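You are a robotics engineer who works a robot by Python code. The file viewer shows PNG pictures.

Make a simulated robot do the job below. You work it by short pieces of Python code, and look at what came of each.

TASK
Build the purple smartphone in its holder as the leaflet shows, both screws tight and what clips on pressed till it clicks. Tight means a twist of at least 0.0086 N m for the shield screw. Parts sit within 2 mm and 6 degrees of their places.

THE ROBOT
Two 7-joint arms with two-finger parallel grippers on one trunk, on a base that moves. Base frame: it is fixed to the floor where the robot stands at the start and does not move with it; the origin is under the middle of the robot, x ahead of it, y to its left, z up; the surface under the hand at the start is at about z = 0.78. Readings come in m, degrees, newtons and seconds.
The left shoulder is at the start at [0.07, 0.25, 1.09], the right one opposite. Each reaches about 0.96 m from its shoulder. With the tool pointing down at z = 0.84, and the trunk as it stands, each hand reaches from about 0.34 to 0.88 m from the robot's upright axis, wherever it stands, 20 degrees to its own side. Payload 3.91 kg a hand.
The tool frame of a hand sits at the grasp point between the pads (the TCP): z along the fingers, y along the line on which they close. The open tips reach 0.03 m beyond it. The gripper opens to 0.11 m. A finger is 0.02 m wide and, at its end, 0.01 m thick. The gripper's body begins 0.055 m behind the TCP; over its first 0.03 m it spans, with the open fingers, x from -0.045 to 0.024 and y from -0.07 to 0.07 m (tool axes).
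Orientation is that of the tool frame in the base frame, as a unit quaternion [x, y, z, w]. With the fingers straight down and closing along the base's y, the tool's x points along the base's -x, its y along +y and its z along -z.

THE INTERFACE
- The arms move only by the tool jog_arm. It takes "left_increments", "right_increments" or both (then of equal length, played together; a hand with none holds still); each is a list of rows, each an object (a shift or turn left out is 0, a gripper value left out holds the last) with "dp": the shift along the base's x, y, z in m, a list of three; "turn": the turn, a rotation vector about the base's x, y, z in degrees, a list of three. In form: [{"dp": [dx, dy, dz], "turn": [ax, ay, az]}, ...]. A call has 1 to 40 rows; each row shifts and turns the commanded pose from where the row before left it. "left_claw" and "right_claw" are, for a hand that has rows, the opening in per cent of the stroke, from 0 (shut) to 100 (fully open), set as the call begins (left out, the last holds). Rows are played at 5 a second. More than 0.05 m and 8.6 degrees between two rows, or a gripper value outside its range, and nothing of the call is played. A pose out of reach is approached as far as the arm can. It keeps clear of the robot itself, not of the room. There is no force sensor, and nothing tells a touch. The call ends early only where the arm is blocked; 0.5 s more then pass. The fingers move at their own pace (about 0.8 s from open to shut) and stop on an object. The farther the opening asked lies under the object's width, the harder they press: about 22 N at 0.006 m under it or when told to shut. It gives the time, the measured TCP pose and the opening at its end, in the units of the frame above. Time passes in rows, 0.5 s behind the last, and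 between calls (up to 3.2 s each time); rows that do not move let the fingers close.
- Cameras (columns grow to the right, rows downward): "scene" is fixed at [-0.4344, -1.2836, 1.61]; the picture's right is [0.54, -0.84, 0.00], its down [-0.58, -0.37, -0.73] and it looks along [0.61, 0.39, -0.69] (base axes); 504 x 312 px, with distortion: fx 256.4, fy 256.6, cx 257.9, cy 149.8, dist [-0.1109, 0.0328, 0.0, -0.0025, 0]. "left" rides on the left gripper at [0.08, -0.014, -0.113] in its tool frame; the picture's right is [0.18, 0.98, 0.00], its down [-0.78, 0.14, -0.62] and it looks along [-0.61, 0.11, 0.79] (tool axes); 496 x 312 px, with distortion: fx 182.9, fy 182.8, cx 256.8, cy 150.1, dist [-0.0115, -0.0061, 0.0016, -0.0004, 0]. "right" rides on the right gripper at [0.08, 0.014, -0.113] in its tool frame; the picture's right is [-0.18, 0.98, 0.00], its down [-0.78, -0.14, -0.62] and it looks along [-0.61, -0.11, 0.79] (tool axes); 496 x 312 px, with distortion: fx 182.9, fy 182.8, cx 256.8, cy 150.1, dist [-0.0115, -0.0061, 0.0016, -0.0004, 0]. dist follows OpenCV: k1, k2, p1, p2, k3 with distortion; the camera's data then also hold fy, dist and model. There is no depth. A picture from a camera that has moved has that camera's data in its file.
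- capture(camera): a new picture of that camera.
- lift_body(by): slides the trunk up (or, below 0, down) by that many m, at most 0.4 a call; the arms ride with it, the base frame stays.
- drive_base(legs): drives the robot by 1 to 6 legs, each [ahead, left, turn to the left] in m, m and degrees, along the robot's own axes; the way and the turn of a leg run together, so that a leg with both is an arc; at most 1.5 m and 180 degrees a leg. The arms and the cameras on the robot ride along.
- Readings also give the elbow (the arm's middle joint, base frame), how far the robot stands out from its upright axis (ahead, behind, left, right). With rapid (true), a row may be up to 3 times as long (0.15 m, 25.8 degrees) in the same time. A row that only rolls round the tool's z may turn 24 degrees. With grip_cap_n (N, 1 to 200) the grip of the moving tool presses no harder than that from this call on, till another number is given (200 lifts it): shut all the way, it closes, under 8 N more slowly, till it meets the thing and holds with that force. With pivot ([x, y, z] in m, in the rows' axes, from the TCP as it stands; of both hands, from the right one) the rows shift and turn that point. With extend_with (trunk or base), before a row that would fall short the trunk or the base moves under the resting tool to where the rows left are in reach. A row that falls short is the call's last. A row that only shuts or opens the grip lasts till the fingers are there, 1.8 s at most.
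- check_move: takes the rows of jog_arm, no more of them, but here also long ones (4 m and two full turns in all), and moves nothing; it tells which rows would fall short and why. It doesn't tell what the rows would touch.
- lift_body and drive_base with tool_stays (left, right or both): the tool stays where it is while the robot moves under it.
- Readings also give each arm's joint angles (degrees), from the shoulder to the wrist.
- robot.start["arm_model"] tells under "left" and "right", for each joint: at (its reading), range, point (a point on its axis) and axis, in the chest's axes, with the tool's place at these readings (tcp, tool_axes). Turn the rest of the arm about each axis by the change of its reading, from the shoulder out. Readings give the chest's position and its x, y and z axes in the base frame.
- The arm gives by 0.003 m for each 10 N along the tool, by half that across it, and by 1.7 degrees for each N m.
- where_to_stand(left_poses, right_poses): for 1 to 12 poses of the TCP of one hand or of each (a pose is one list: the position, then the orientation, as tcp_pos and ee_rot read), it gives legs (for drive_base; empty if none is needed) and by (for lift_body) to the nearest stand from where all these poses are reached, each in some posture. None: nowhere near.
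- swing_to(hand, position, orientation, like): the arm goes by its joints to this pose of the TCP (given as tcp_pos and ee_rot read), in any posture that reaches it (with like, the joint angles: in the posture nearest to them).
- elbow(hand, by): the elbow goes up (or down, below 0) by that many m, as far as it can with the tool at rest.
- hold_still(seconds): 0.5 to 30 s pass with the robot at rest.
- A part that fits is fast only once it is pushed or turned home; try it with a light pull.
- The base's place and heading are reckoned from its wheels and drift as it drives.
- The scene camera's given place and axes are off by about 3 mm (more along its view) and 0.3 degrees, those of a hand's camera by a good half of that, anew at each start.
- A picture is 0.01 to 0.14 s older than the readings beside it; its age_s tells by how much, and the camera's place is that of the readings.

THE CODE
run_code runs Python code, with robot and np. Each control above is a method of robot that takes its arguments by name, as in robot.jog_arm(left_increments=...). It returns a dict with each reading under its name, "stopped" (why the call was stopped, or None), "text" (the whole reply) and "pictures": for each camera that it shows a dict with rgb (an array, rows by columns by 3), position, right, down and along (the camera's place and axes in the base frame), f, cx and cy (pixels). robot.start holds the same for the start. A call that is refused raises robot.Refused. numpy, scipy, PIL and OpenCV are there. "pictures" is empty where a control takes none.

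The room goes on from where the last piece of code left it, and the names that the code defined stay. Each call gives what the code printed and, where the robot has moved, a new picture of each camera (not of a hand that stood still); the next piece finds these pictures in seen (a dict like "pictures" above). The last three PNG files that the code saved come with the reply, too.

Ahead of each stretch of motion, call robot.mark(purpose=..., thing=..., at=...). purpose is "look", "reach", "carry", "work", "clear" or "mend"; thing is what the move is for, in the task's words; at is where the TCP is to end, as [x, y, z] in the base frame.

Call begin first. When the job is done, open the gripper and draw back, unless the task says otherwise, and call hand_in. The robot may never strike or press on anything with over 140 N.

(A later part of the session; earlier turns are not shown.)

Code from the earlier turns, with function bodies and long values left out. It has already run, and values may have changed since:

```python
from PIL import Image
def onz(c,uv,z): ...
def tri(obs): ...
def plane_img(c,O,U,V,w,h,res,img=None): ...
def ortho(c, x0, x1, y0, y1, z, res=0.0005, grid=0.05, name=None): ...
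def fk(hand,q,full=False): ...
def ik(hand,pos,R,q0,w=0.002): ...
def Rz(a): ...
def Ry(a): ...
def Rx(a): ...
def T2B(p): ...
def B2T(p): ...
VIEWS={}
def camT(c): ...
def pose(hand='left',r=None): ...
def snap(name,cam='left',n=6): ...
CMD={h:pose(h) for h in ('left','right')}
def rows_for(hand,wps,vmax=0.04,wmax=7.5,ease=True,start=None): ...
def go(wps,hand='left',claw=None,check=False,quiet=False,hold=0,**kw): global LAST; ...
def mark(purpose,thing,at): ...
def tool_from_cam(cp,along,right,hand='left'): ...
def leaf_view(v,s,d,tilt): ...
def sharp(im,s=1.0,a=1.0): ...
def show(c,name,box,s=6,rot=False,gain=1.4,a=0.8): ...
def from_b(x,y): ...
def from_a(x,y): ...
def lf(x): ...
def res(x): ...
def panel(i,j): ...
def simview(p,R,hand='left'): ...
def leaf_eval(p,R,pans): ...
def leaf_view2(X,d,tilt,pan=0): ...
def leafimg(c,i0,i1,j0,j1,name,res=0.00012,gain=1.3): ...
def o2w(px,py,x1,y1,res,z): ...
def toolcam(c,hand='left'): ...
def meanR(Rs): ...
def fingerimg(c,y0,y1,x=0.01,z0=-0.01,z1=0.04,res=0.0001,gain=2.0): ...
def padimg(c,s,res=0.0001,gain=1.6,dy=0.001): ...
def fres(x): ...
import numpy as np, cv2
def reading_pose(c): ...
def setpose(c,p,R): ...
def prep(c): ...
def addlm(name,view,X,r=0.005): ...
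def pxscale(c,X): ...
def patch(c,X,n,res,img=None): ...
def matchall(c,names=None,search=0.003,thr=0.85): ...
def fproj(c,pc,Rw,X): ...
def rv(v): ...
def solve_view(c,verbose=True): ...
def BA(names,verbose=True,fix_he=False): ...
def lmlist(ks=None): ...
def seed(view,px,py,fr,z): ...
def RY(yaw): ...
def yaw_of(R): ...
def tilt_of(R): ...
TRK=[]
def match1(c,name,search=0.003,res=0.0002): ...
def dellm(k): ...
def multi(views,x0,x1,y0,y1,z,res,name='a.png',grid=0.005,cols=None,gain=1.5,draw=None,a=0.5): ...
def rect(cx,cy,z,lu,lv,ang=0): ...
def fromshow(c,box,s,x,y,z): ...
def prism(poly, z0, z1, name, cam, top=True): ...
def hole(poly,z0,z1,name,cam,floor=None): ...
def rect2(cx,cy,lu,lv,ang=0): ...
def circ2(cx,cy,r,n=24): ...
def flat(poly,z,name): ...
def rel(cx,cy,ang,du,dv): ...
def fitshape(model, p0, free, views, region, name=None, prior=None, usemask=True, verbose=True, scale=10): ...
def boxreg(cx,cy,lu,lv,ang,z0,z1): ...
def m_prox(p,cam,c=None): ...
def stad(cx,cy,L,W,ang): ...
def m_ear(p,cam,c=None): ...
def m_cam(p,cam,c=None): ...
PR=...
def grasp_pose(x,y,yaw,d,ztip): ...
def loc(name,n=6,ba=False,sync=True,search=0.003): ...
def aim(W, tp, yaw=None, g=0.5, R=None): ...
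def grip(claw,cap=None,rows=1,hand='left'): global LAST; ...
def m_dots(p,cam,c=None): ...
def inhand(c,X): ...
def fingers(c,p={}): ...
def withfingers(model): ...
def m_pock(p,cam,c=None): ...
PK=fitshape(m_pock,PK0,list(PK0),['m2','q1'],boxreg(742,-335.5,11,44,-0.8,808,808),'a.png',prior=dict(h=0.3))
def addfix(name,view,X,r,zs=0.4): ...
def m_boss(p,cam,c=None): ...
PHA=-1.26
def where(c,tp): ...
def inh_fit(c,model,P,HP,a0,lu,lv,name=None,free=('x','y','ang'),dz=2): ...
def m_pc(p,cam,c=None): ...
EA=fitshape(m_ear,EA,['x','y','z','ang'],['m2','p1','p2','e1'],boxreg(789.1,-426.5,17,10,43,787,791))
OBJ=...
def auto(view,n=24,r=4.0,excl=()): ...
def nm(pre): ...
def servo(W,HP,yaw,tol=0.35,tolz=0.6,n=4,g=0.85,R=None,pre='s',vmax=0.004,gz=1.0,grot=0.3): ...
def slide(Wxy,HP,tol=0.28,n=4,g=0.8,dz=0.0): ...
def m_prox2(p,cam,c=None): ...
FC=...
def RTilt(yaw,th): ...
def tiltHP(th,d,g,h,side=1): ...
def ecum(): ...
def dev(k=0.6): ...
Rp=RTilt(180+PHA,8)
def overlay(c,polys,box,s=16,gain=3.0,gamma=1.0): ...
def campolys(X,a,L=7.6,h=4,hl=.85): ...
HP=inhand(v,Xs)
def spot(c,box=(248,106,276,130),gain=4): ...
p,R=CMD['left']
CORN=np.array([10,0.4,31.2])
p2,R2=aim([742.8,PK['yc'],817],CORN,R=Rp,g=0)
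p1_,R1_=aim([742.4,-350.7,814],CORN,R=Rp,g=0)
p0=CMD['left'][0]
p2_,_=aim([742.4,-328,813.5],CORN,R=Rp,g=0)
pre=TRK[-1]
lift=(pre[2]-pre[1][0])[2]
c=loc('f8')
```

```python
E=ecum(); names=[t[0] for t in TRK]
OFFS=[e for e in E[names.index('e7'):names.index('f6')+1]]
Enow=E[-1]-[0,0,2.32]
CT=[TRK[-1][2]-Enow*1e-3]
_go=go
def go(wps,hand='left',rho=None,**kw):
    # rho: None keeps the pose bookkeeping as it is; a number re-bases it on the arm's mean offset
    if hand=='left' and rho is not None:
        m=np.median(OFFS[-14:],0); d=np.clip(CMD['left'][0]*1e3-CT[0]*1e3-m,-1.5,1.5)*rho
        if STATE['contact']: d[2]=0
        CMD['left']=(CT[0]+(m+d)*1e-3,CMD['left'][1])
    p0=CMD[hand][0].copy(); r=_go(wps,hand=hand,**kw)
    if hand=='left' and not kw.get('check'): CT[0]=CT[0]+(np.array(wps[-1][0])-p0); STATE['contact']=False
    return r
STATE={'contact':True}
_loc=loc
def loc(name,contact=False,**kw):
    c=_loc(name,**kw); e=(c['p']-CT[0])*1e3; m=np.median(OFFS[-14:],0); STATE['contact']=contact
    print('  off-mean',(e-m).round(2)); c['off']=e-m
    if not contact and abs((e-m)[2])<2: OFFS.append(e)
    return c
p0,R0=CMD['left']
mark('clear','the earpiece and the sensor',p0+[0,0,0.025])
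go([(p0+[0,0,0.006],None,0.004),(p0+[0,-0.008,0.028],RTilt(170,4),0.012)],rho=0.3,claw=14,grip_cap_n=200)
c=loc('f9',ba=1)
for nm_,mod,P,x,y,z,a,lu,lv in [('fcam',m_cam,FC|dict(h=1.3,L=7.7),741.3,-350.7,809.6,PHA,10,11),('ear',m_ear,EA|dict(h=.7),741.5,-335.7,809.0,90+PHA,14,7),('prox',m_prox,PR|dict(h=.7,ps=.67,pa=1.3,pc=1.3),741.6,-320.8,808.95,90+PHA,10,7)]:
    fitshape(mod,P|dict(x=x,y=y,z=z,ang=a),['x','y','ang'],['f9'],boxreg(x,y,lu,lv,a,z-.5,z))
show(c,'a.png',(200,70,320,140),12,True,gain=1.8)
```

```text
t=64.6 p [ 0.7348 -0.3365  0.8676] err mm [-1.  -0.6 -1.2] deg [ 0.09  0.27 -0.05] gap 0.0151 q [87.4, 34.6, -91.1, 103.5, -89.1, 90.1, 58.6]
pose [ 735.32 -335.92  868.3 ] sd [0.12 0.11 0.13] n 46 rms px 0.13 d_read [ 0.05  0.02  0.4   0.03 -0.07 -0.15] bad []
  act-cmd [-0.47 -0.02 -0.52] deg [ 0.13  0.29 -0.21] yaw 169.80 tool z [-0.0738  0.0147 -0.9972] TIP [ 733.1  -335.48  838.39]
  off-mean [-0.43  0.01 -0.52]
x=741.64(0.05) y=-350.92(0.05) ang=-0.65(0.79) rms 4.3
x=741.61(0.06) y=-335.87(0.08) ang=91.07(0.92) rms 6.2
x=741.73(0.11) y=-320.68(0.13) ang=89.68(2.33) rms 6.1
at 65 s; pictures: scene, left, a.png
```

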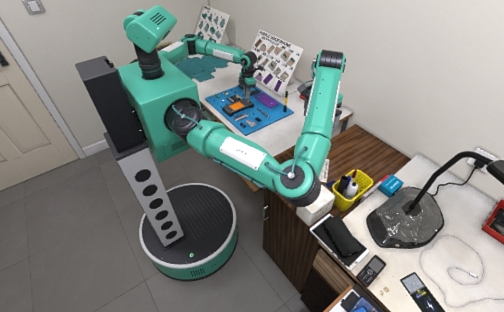

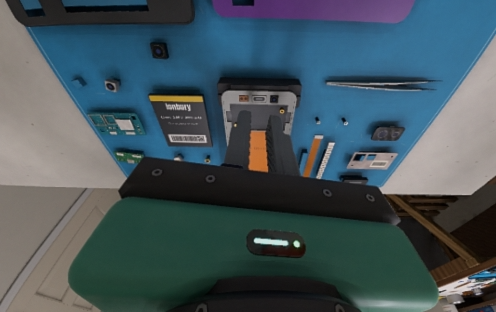

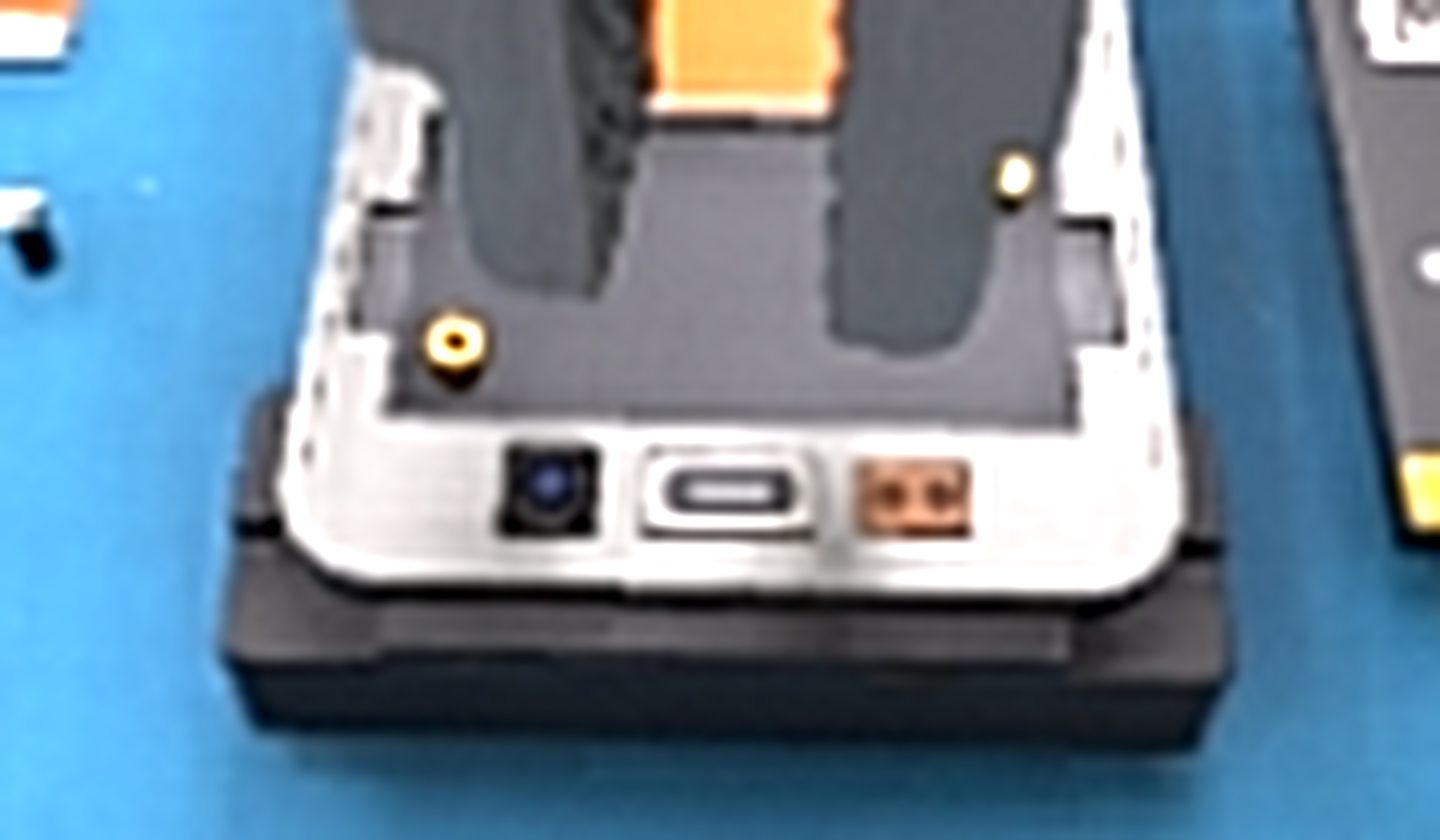

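```python
lmlist(['vib','jack','mic','usb','sc1','sc2','chip','mc1','mc2','camL','bar1','lcdL'])
multi(['m1','e9','f4','f1'],0.595,0.665,-0.275,-0.13,0.796,0.0002,cols=2,grid=0.01)
multi(['m1','p2','f1','L0'],0.59,0.635,-0.375,-0.29,0.8083,0.00011,cols=2,name='b.png',gain=1.8)
```

```text
vib [ 606.19 -140.48  794.12] 2 5.05 | jack [ 641.66 -223.83  798.46] 4 0.4 | mic [ 642.99 -261.39  785.84] 1 9.69 | usb [ 637.23 -151.94  796.03] 3 0.62 | sc1 [ 651.85 -142.98  795.96] 5 0.39 | sc2 [ 648.23 -164.73  795.88] 5 0.42 | chip [ 702.54 -176.72  798.39] 8 0.27 | mc1 [ 688.71 -153.45  796.26] 8 0.3 | mc2 [ 688.46 -175.78  796.47] 8 0.32 | camL [ 780.9  -242.95  793.35] 9 0.32 | bar1 [ 682.38 -228.38  798.5 ] 9 0.26 | lcdL [ 672.83 -323.68  805.58] 5 0.36 |
at 65 s; pictures: a.png, b.png
```

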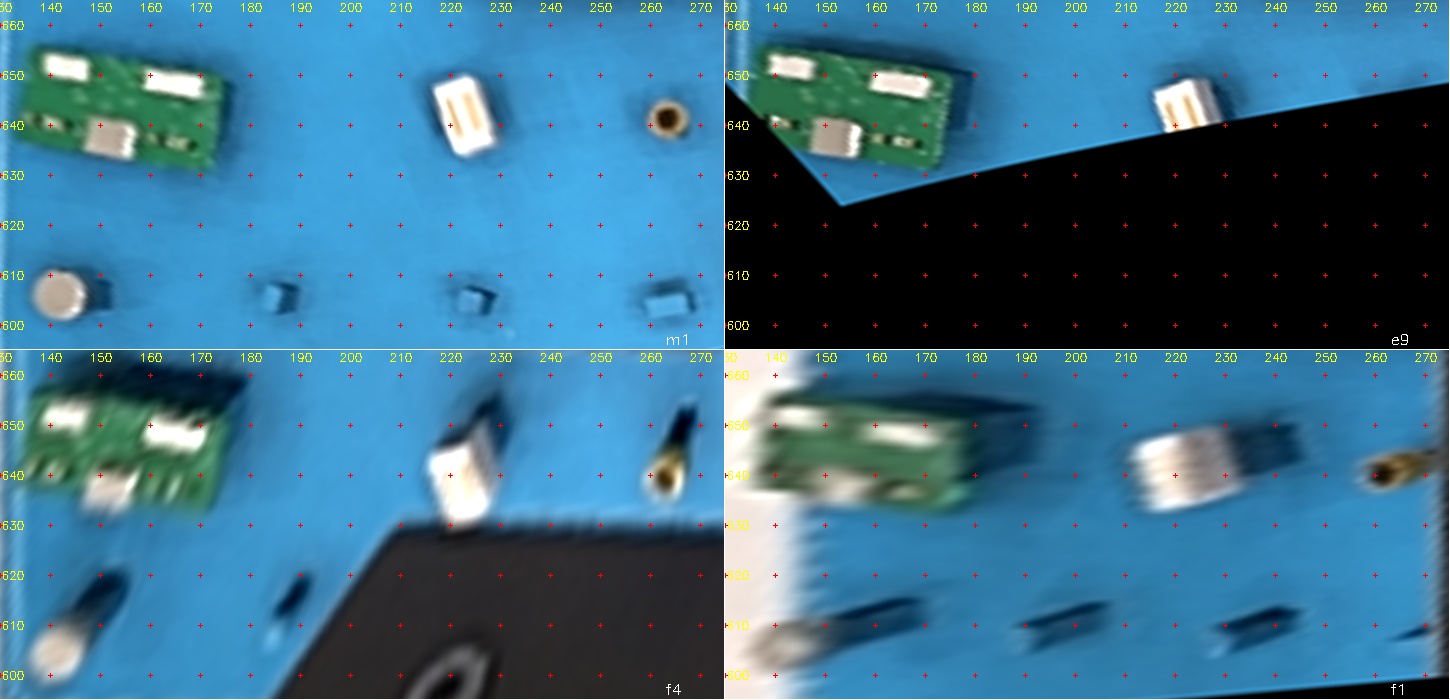

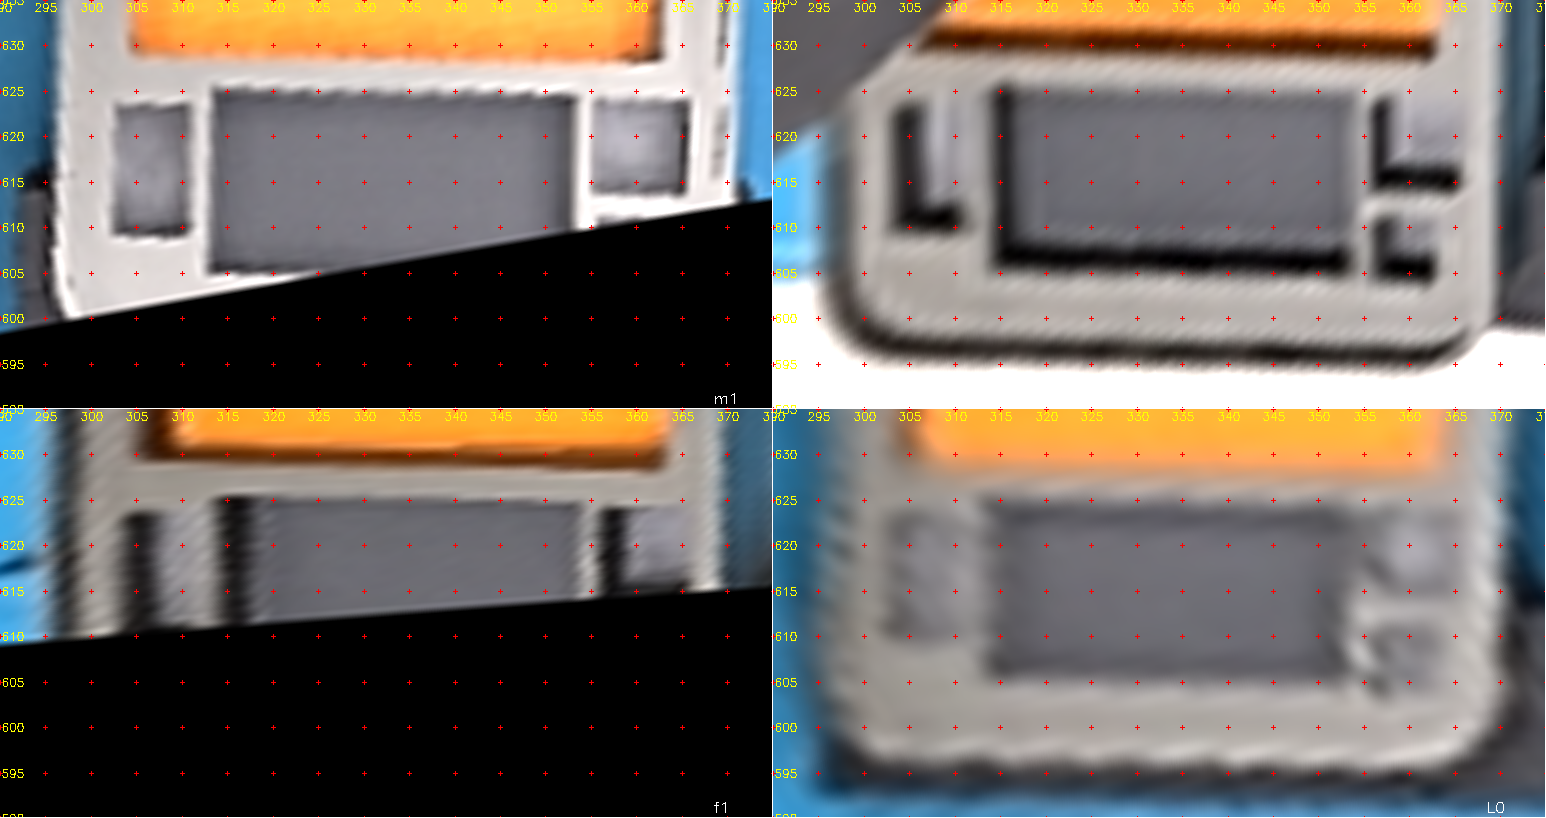

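```python
for k in ['vib','mic','jack','peg3']: dellm(k)
YB=90+PHA
p,R=aim([606,-142.5,815],[3.5,0.4,30],YB)
mark('reach','the vibration motor',p)
go([(p+[0.02,-0.03,0.018],RY(100)),(p,R,0.02)],rho=0.2,wmax=8)
c=loc('v1',ba=1,search=0.004)
show(c,'a.png',(160,20,400,160),6,True,gain=1.4)
multi(['m1','f4','v1'],0.595,0.62,-0.16,-0.13,0.797,0.00006,name='b.png')
```

```text
t=67.5 p [ 0.6059 -0.1386  0.8438] err mm [-0.6  0.4 -1.2] deg [-0.25  0.04  0.48] gap 0.0151 q [83.0, 72.2, -93.0, 130.0, -97.7, 83.8, -32.8]
pose [ 606.03 -138.66  844.42] sd [0.15 0.18 0.36] n 7 rms px 0.06 d_read [ 0.01  0.16  0.5   0.    0.01 -0.04] bad []
  act-cmd [-0.45  0.35 -0.58] deg [-0.21  0.15  0.37] yaw 89.11 tool z [-0.0026 -0.0037 -1.    ] TIP [ 605.95 -138.77  814.42]
  off-mean [-0.53  0.36 -0.69]
at 67 s; pictures: scene, left, a.png, b.png
```

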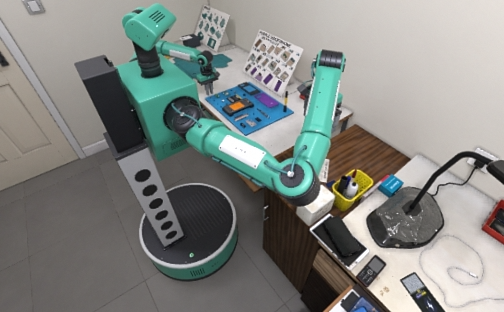

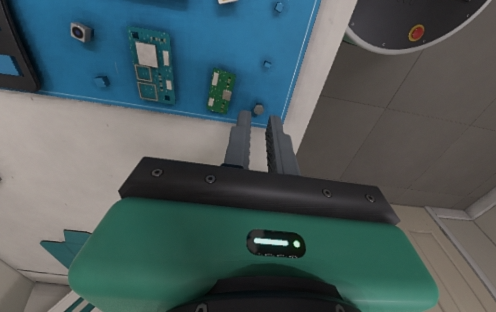

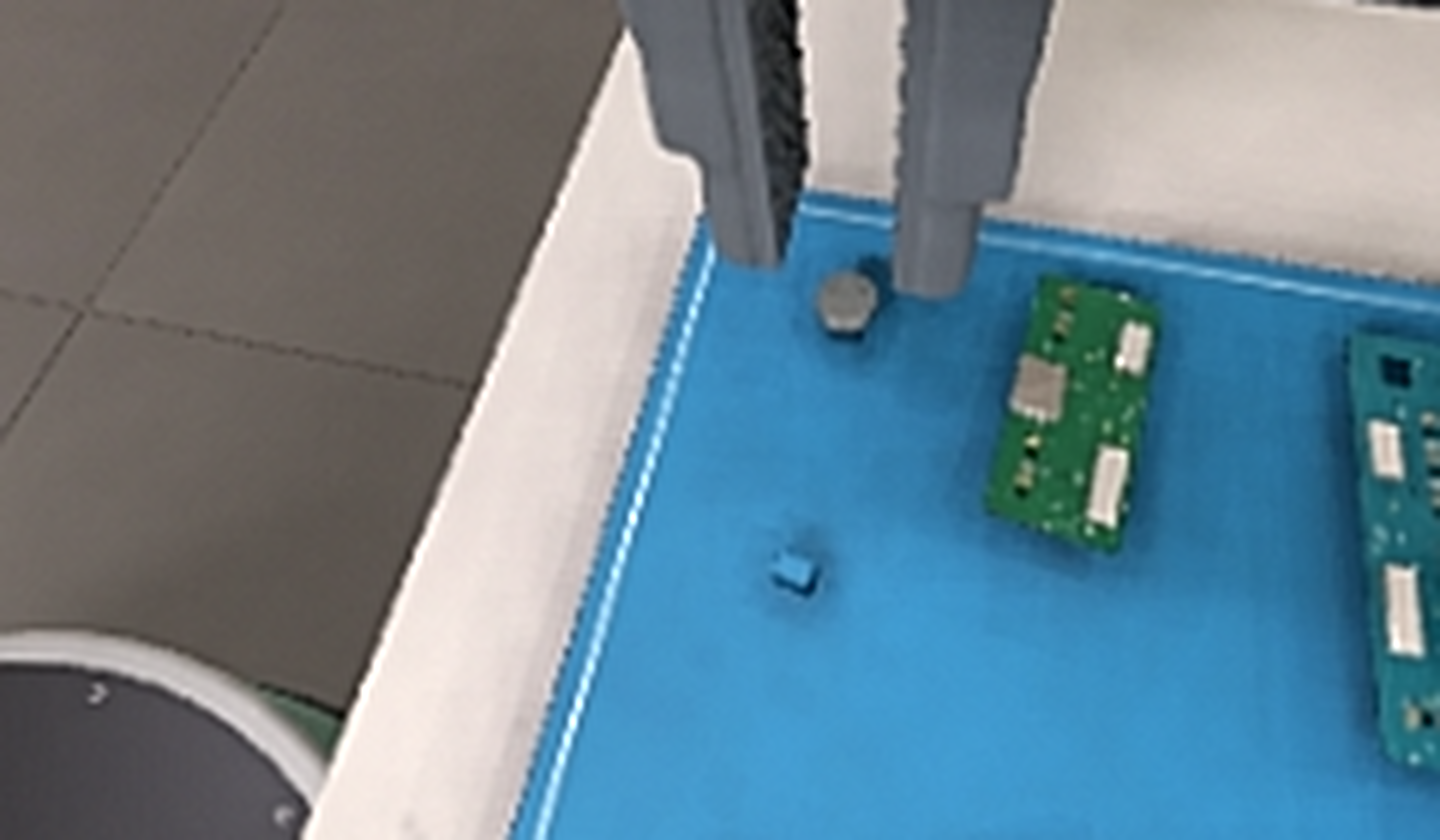

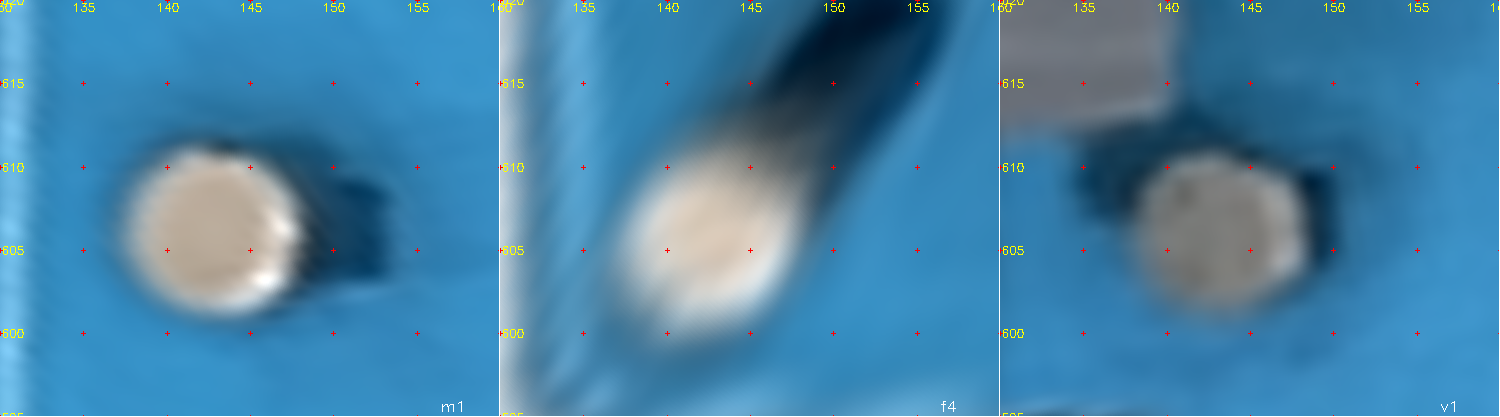

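```python
def m_cylpeg(p,cam,c=None):
    o=prism(rect2(p['x']+p.get('px',0),p['y']+p.get('py',0),p['pw'],p['pw'],p['angp']),787.1,p['z']-p['h'],'p',cam,top=False)
    o+=prism(circ2(p['x'],p['y'],p['r']),p['z']-p['h'],p['z'],'b',cam)
    if 'r1' in p: o+=flat(circ2(p['x'],p['y'],p['r1']),p['z'],'i')
    return o
VB=fitshape(m_cylpeg,dict(x=606,y=-142.6,z=797,h=3.5,r=4.8,pw=6,angp=0),['x','y','z','h','r','pw','angp'],['m1','v1','f4','f9'],boxreg(606,-142.6,13,13,0,790,798),'a.png')
MC=fitshape(m_cylpeg,dict(x=641.5,y=-263.3,z=797,h=3.5,r=3.4,r1=2.2,pw=4,angp=0),['x','y','z','h','r','r1','pw','angp'],['m1','e7','f4','f9'],boxreg(641.5,-263.3,10,10,0,790,798),'b.png')
def m_low(p,cam,c=None):
    o=[]
    for k in 'jsvm': o+=hole(rect2(p['x'+k],p['y'+k],p['W'+k],p['L'+k],p['ang']),p['z']-p['h'],p['z'],k,cam)
    return o
LP0=dict(xj=616.5,yj=-306.7,Wj=14.5,Lj=8.5,xs=615,ys=-333.3,Ws=20,Ls=40,xv=619,yv=-360.5,Wv=10.5,Lv=10.5,xm=607.5,ym=-359.5,Wm=7.5,Lm=7.5,ang=-0.8,z=808.3,h=2.6)
LP=fitshape(m_low,LP0,list(LP0),['m1','p1','p2','f1'],boxreg(614.5,-334,25,66,-0.8,808.3,808.3),'c.png',scale=5)
```

```text
<string>:51: RuntimeWarning: Mean of empty slice.
numpy/_core/_methods.py:144: RuntimeWarning: invalid value encountered in divide
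  ret = ret.dtype.type(ret / rcount)
x=605.99(0.04) y=-142.97(0.11) z=797.08(0.16) h=2.01(0.30) r=4.98(0.04) pw=6.11(0.19) angp=7.73(2.14) rms 3.8
x=641.08(0.01) y=-263.80(0.03) z=797.46(0.06) h=2.47(0.19) r=3.48(0.03) r1=2.38(0.02) pw=4.18(0.06) angp=2.54(0.99) rms 2.6
xj=616.19(0.04) yj=-306.89(0.07) Wj=14.40(0.07) Lj=8.70(0.13) xs=614.87(0.02) ys=-333.42(0.02) Ws=20.27(0.03) Ls=40.76(0.04) xv=618.79(0.02) yv=-360.46(0.02) Wv=10.35(0.04) Lv=10.33(0.03) xm=607.54(0.05) ym=-359.25(0.04) Wm=7.63(0.08) Lm=7.20(0.08) ang=-1.17(0.06) z=808.08(0.02) h=2.58(0.03) rms 3.1
at 67 s; pictures: a.png, b.png, c.png
```

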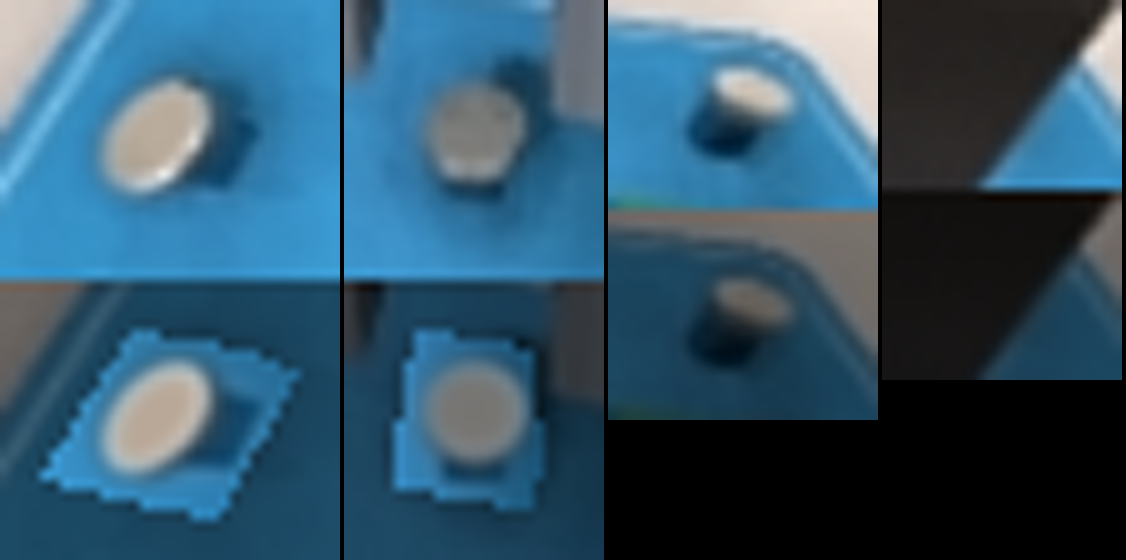

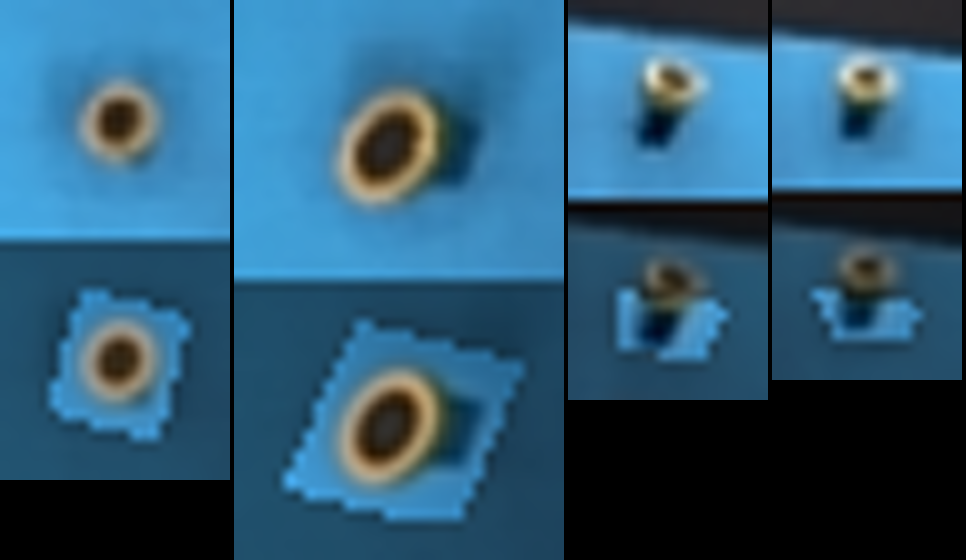

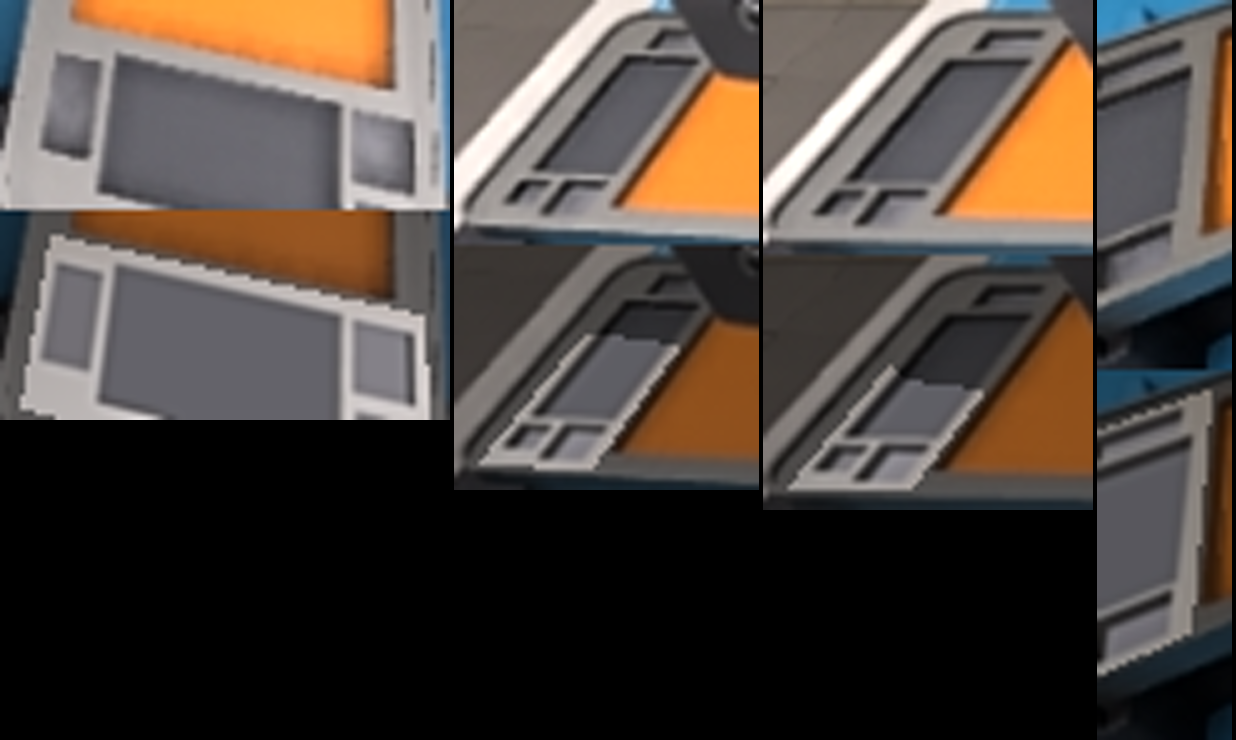

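```python
import warnings; warnings.filterwarnings('ignore')
def m_peg(p,cam,c=None): return prism(rect2(p['x'],p['y'],p['a'],p['b'],p['ang']),p['z0'],p['z'],'p',cam)
fitshape(m_peg,dict(x=605,y=-185,z=793.5,z0=787.1,a=5,b=4,ang=0),['x','y','z','z0','a','b','ang'],['m1','v1','f4','f1'],boxreg(605,-185,9,9,0,787,794),'b.png',usemask=False)
VB=fitshape(m_cylpeg,VB|dict(h=3),['x','y','z','h','r','pw','angp'],['m1','v1','f4','f5','f1'],boxreg(606,-142.6,12,12,0,790,798),'a.png',usemask=False)
MC=fitshape(m_cylpeg,MC,['x','y','z','h','r','r1','pw','angp'],['m1','e7','f4','f9','e8'],boxreg(641.5,-263.3,10,10,0,790,798),'c.png',usemask=False)
```

```text
x=605.28(0.05) y=-183.23(0.05) z=793.86(0.09) z0=787.10(0.16) a=5.53(0.09) b=3.33(0.11) ang=-9.99(0.90) rms 3.2
x=605.97(0.04) y=-142.93(0.06) z=797.11(0.07) h=2.54(0.13) r=4.97(0.04) pw=6.01(0.14) angp=2.89(1.55) rms 4.2
x=641.10(0.01) y=-263.80(0.02) z=797.45(0.04) h=2.60(0.12) r=3.51(0.02) r1=2.39(0.02) pw=4.18(0.05) angp=2.22(0.74) rms 3.0
at 67 s; pictures: b.png, a.png, c.png
```

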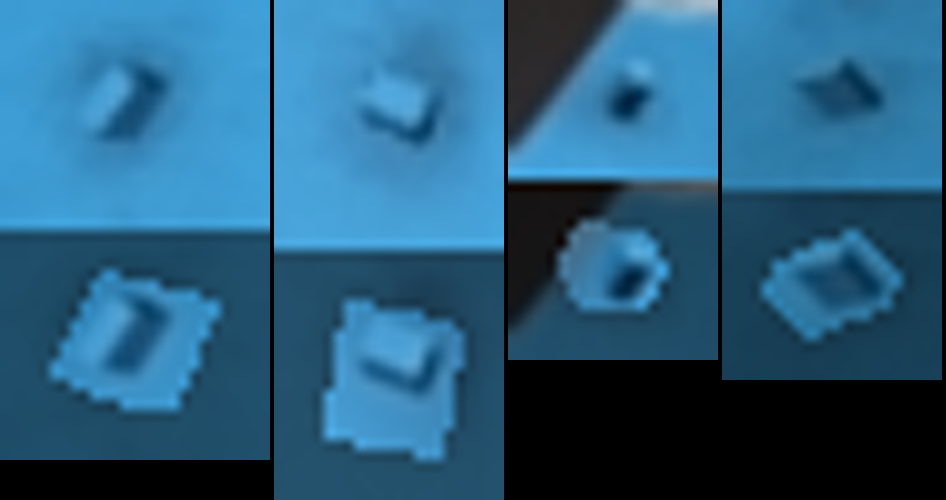

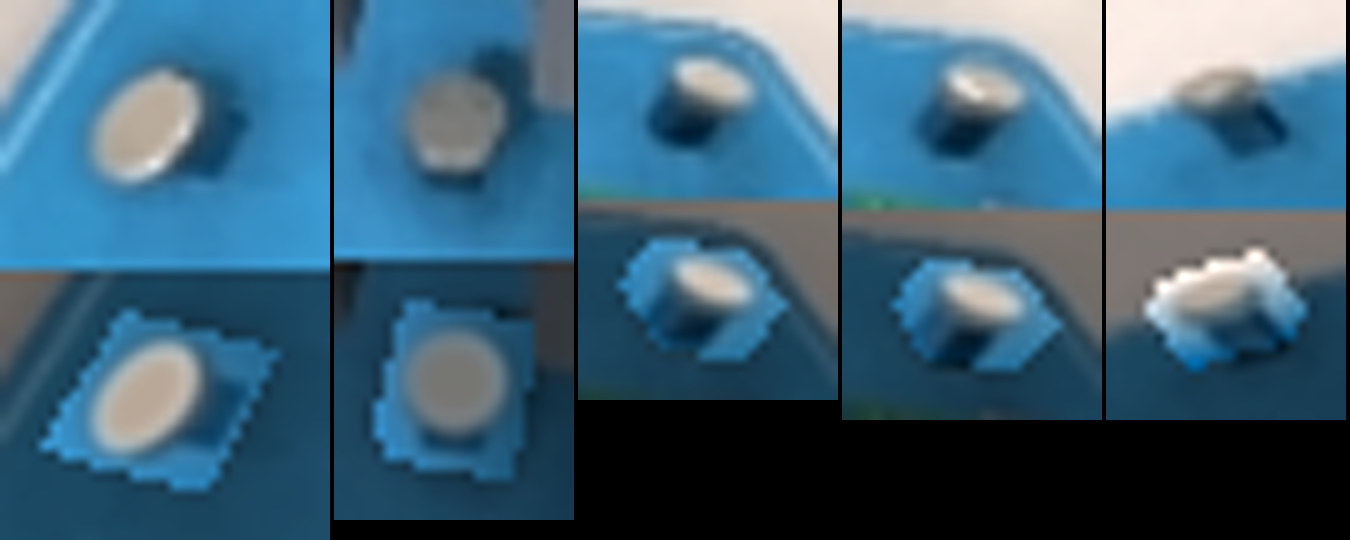

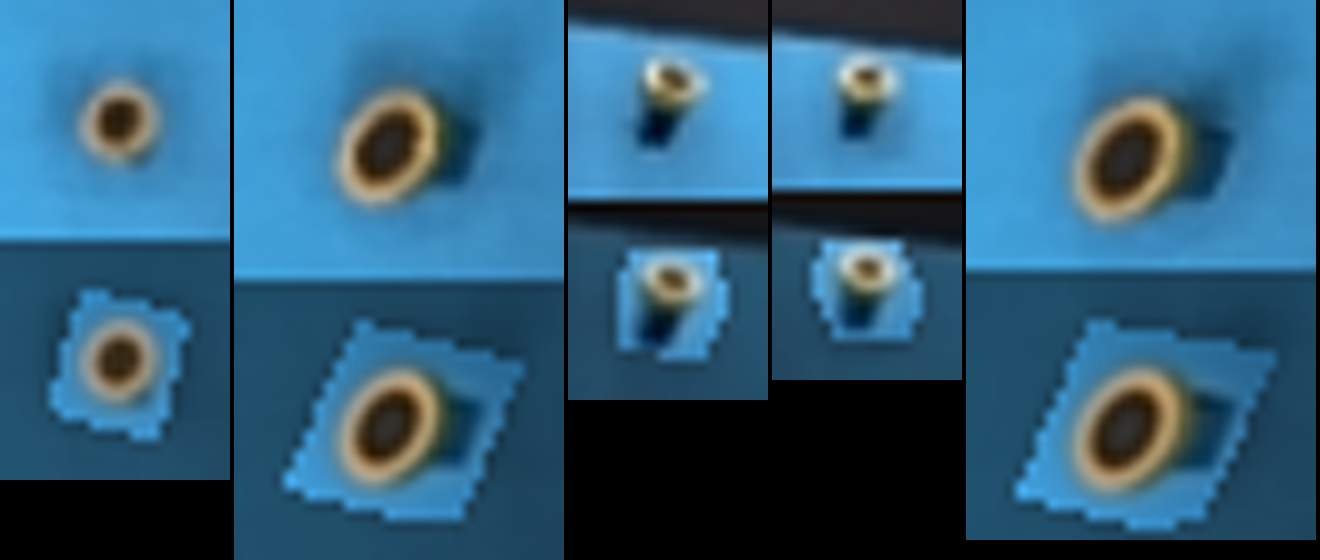

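```python
OBJ['sub']=[631,656,-176,-135,795.3]; OBJ['main']=[684,716,-197,-137,795.5]; OBJ['camS']=[745,758,-192,-178,799]; OBJ.pop('tweez')
auto('v1'); addfix('peg1','v1',[605.28,-183.23,793.9],4)
def descend(W,HP,yaw=None,R=None,pre=3.0,rho=0.4,v=0.005,**kw):
    p,Rr=aim(W,HP,yaw,R=R); p0=CMD['left'][0]
    wps=[(p+[0,0,pre*1e-3],Rr,v),(p,Rr,0.003)] if p0[2]-p[2]>pre*1e-3+0.001 else [(p,Rr,0.003)]
    go(wps,rho=rho,quiet=True,**kw); c=loc(nm('d')); e=where(c,HP)-np.array(W); print('   -> point',where(c,HP).round(2),'err',e.round(2),'in tool',(c['R'].T@e).round(2),'gap',c['gap']); return c
HP=np.array([4.8,0.4,29.1]); W=[VB['x'],VB['y'],797.1]
mark('reach','the vibration motor',aim(W,HP,YB)[0])
c=descend(W,HP,YB)
show(c,'a.png',(210,85,310,145),12,True,gain=1.6)
```

```text
auto {'main': 5, 'sub': 5, 'camS': 2, 'mid': 2}
pose [ 605.77 -136.62  826.03] sd [0.09 0.12 0.24] n 19 rms px 0.16 d_read [ 0.18  0.13 -0.49  0.03  0.03  0.  ] bad []
  act-cmd [-0.72  1.46 -0.16] deg [-0.03  0.23 -0.23] yaw 88.69 tool z [-0.0054 -0.0023 -1.    ] TIP [ 605.61 -136.69  796.03]
  off-mean [-0.94  1.61 -0.38]
   -> point [ 605.11 -141.48  796.95] err [-0.86  1.45 -0.15] in tool [-1.43  0.89  0.16] gap 0.0151
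at 69 s; pictures: scene, left, a.png
```

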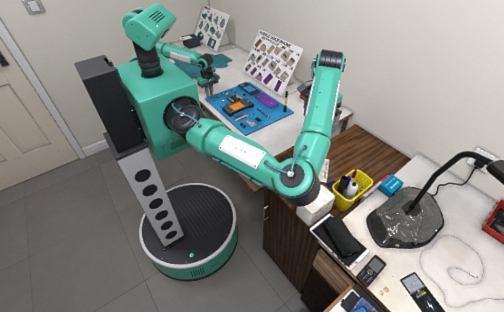

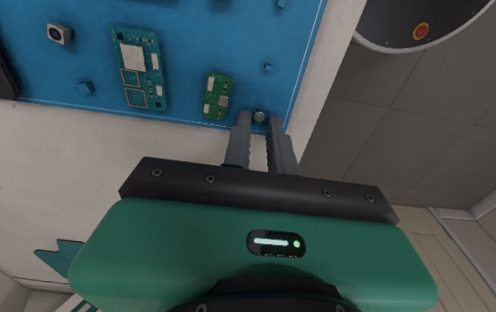

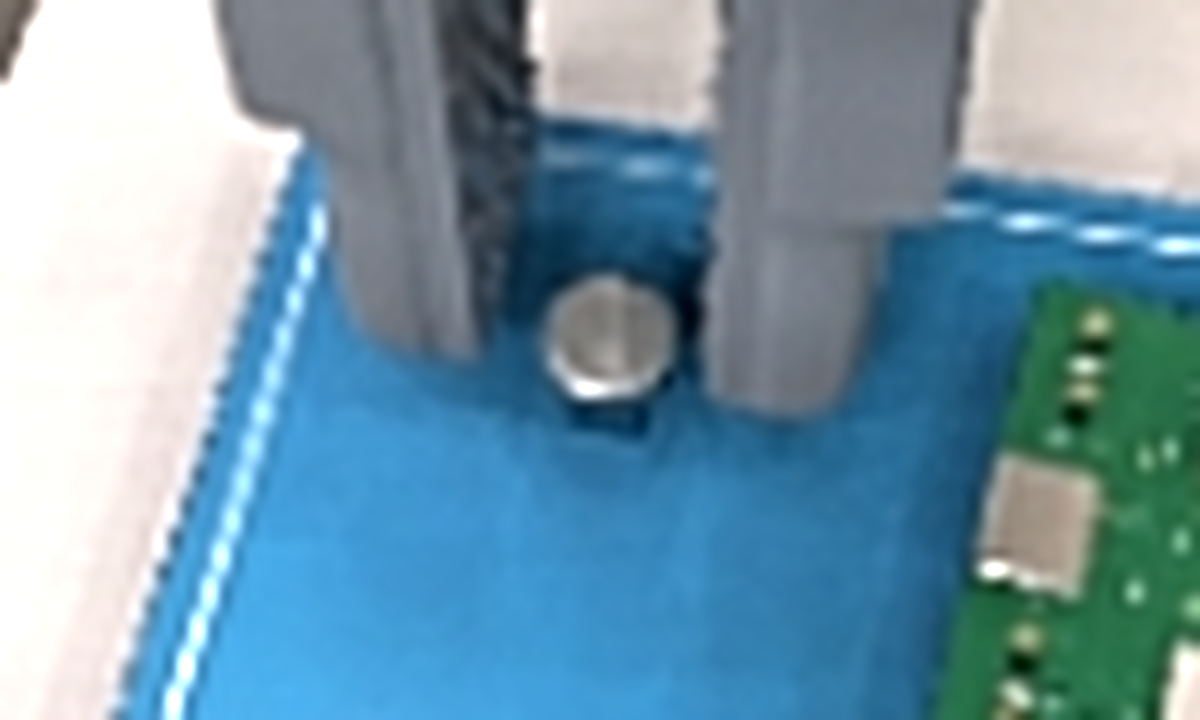

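```python
def m_cyl(p,cam,c=None):
    o=prism(circ2(p['x'],p['y'],p['r']),p['z']-p['h'],p['z'],'b',cam)
    if 'r1' in p: o+=flat(circ2(p['x'],p['y'],p['r1']),p['z'],'i')
    return o
pre=inhand(c,W); print('before',pre)
grip(0,7.5)
c=loc('v3'); HP=inhand(c,W); HP[1]=0.4; print('after',HP)
HP[2]=(HP[2]+pre[2])/2
HP,_=inh_fit(c,m_cyl,VB|dict(h=3.1),HP,0,12,14,'b.png',free=('x','y'))
p,R=aim([LP['xv'],LP['yv'],826],HP,YB)
mark('carry','the vibration motor',p)
p0=CMD['left'][0]
go([(p0+[0,0,0.01],None,0.005),(p0+[0,-0.02,0.036],None,0.02),(p+[0,0.02,0.005],R),(p,R,0.012)],rho=0.2)
c=loc('v4',ba=1,search=0.004)
h,_=inh_fit(c,m_cyl,VB|dict(h=3.1),HP,0,12,14,'c.png',free=('x','y'))
print(where(c,h))
show(c,'a.png',(180,50,340,160),9,True,gain=1.6)
```

```text
before [ 6.23371016 -0.49259902 28.94450978]
t=69.5 gap 0.0089 None
pose [ 605.93 -136.91  826.22] sd [0.09 0.12 0.23] n 19 rms px 0.16 d_read [ 0.22  0.28 -0.32  0.02  0.05 -0.07] bad []
  act-cmd [ 0.16 -0.28  0.19] deg [-0.07  0.15  0.07] yaw 88.76 tool z [-0.0079 -0.0034 -1.    ] TIP [ 605.69 -137.01  796.22]
  off-mean [-0.77  1.12  0.04]
after [ 5.91839489  0.4        29.13617677]
x=605.41(0.12) y=-143.38(0.10) g0=0.64(0.13) yc=0.50(0.13) rms 5.3
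  in hand [ 6.38  0.15 29.04] dang 0.00
t=72.5 p [ 0.6174 -0.3562  0.8562] err mm [-1.8 -2.2  1.2] deg [ 0.19 -0.29  0.06] gap 0.0088 q [83.9, 37.0, -91.8, 125.0, -97.4, 88.3, -3.2]
pose [ 618.63 -355.65  855.37] sd [0.19 0.21 0.39] n 8 rms px 0.12 d_read [ 0.46  0.46 -1.19  0.    0.02 -0.04] bad []
  act-cmd [-0.57 -1.61  0.34] deg [ 0.19 -0.3   0.03] yaw 88.78 tool z [ 0.0013  0.0015 -1.    ] TIP [ 618.67 -355.61  825.37]
  off-mean [-0.73 -1.39  0.36]
x=618.25(0.18) y=-360.93(0.12) g0=0.61(0.09) yc=0.45(0.09) rms 5.9
  in hand [ 5.33  0.3  29.04] dang 0.00
[ 618.25298498 -360.9304773   826.31547227]
at 73 s; pictures: scene, left, b.png, c.png, a.png
```

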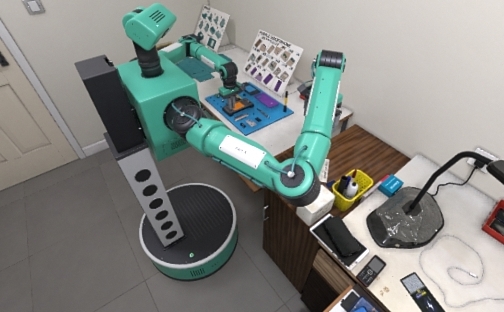

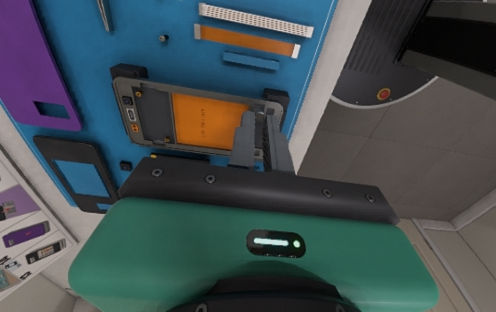

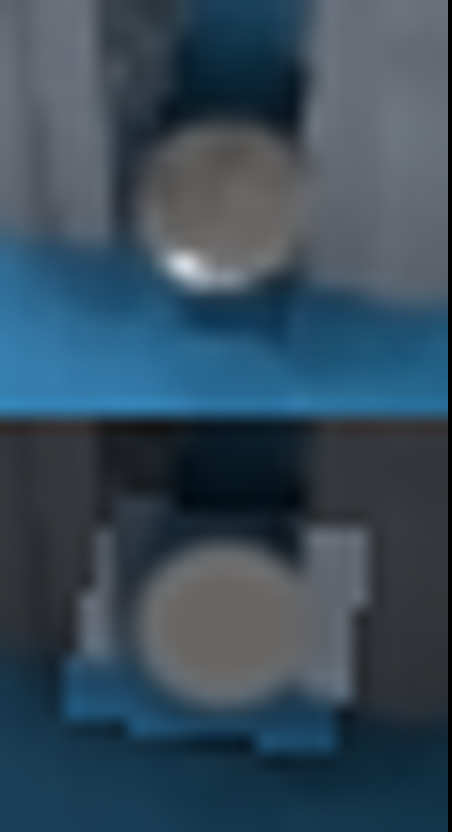

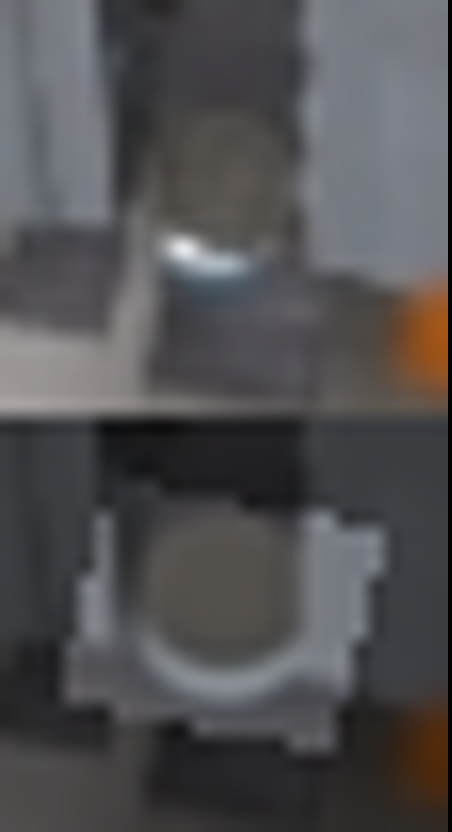

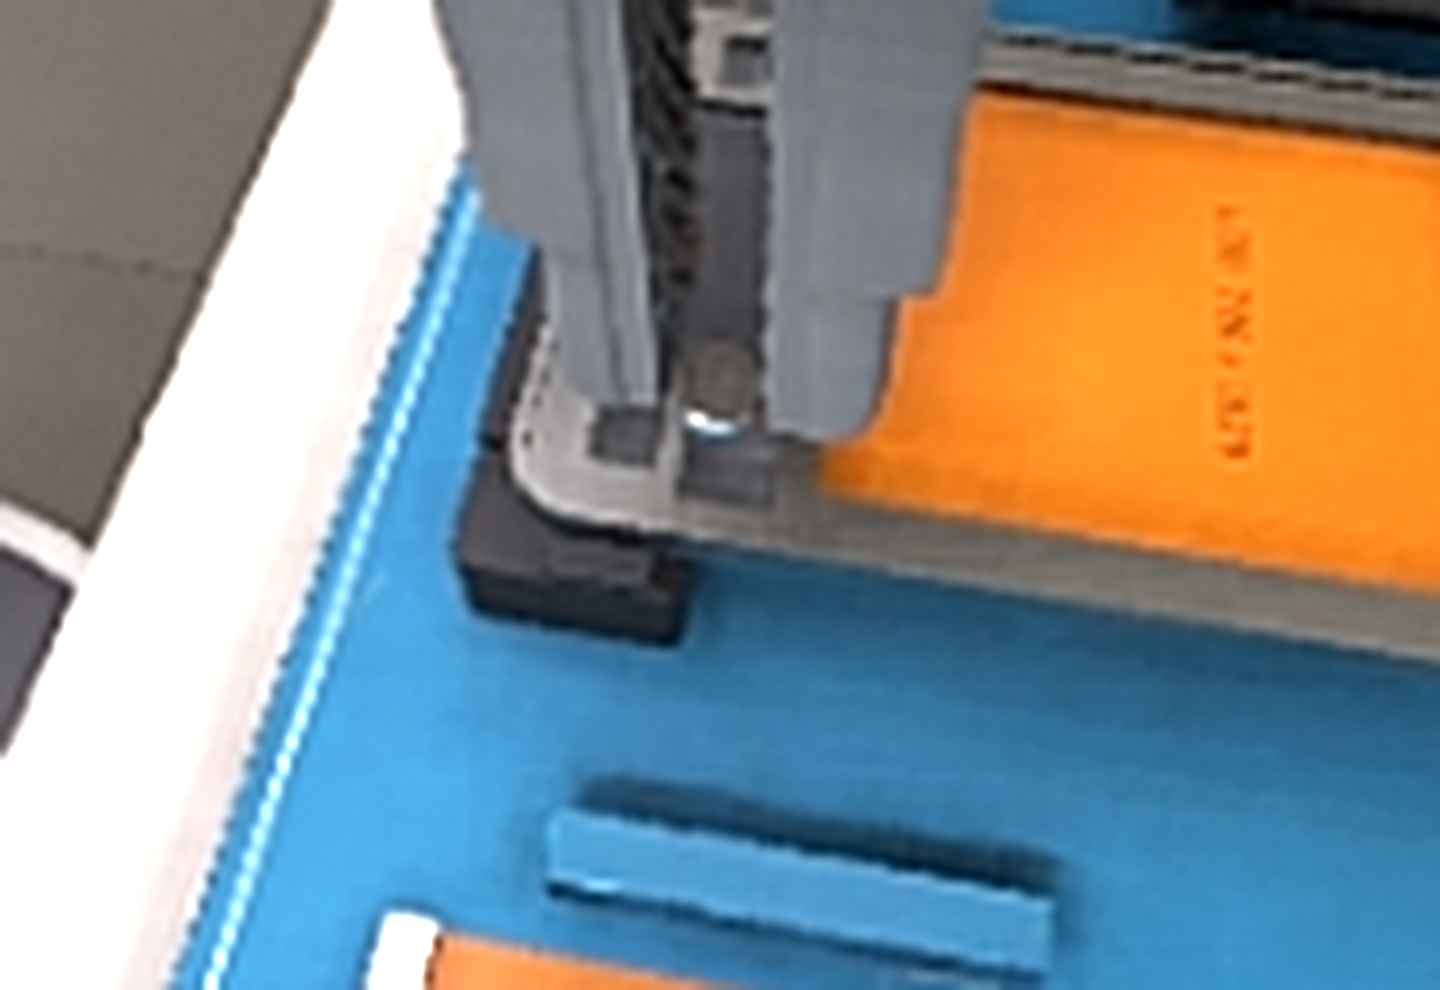

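```python
def cylpolys(X,r,h): return [(np.c_[circ2(X[0],X[1],r),np.full(24,X[2])],(255,0,0)),(np.c_[circ2(X[0],X[1],r),np.full(24,X[2]-h)],(255,255,0))]
def pockpolys(P,ks): return [(np.c_[rect2(P['x'+k],P['y'+k],P['W'+k],P['L'+k],P['ang']),np.full(4,P['z'])],(0,255,0)) for k in ks]
dn=[n for n in VIEWS if n.startswith('d_')][-1]
ims=[]
for n,hp in [(dn,pre),('v3',[5.4,.35,29.04]),('v4',[5.4,.35,29.04])]:
    v=VIEWS[n]; ims.append(np.vstack([overlay(v,[],(246,100,278,128),16,2),overlay(v,cylpolys(where(v,hp),4.75,3.1)+(pockpolys(LP,'vm') if n=='v4' else []),(246,100,278,128),16,2)]))
Image.fromarray(np.hstack(ims)).save('a.png')
def m_vm(p,cam,c=None):
    o=[]
    for k in 'vm': o+=hole(rect2(LP['x'+k]+p['dx'],LP['y'+k]+p['dy'],LP['W'+k],LP['L'+k],LP['ang']),LP['z']-LP['h'],LP['z'],k,cam)
    return o
fitshape(m_vm,dict(dx=0,dy=0),['dx','dy'],['v4'],boxreg(614,-363.5,24,8,0,808.1,808.1),'b.png',usemask=False)
print(list(c['obs']))
```

```text
dx=-0.03(0.08) dy=-0.46(0.04) rms 2.0
['lcdL', 'lcdR', 'flexO', 'boss2q', 'pcq', 'earq', 'proxe', 'proxf']
at 73 s; pictures: a.png, b.png
```

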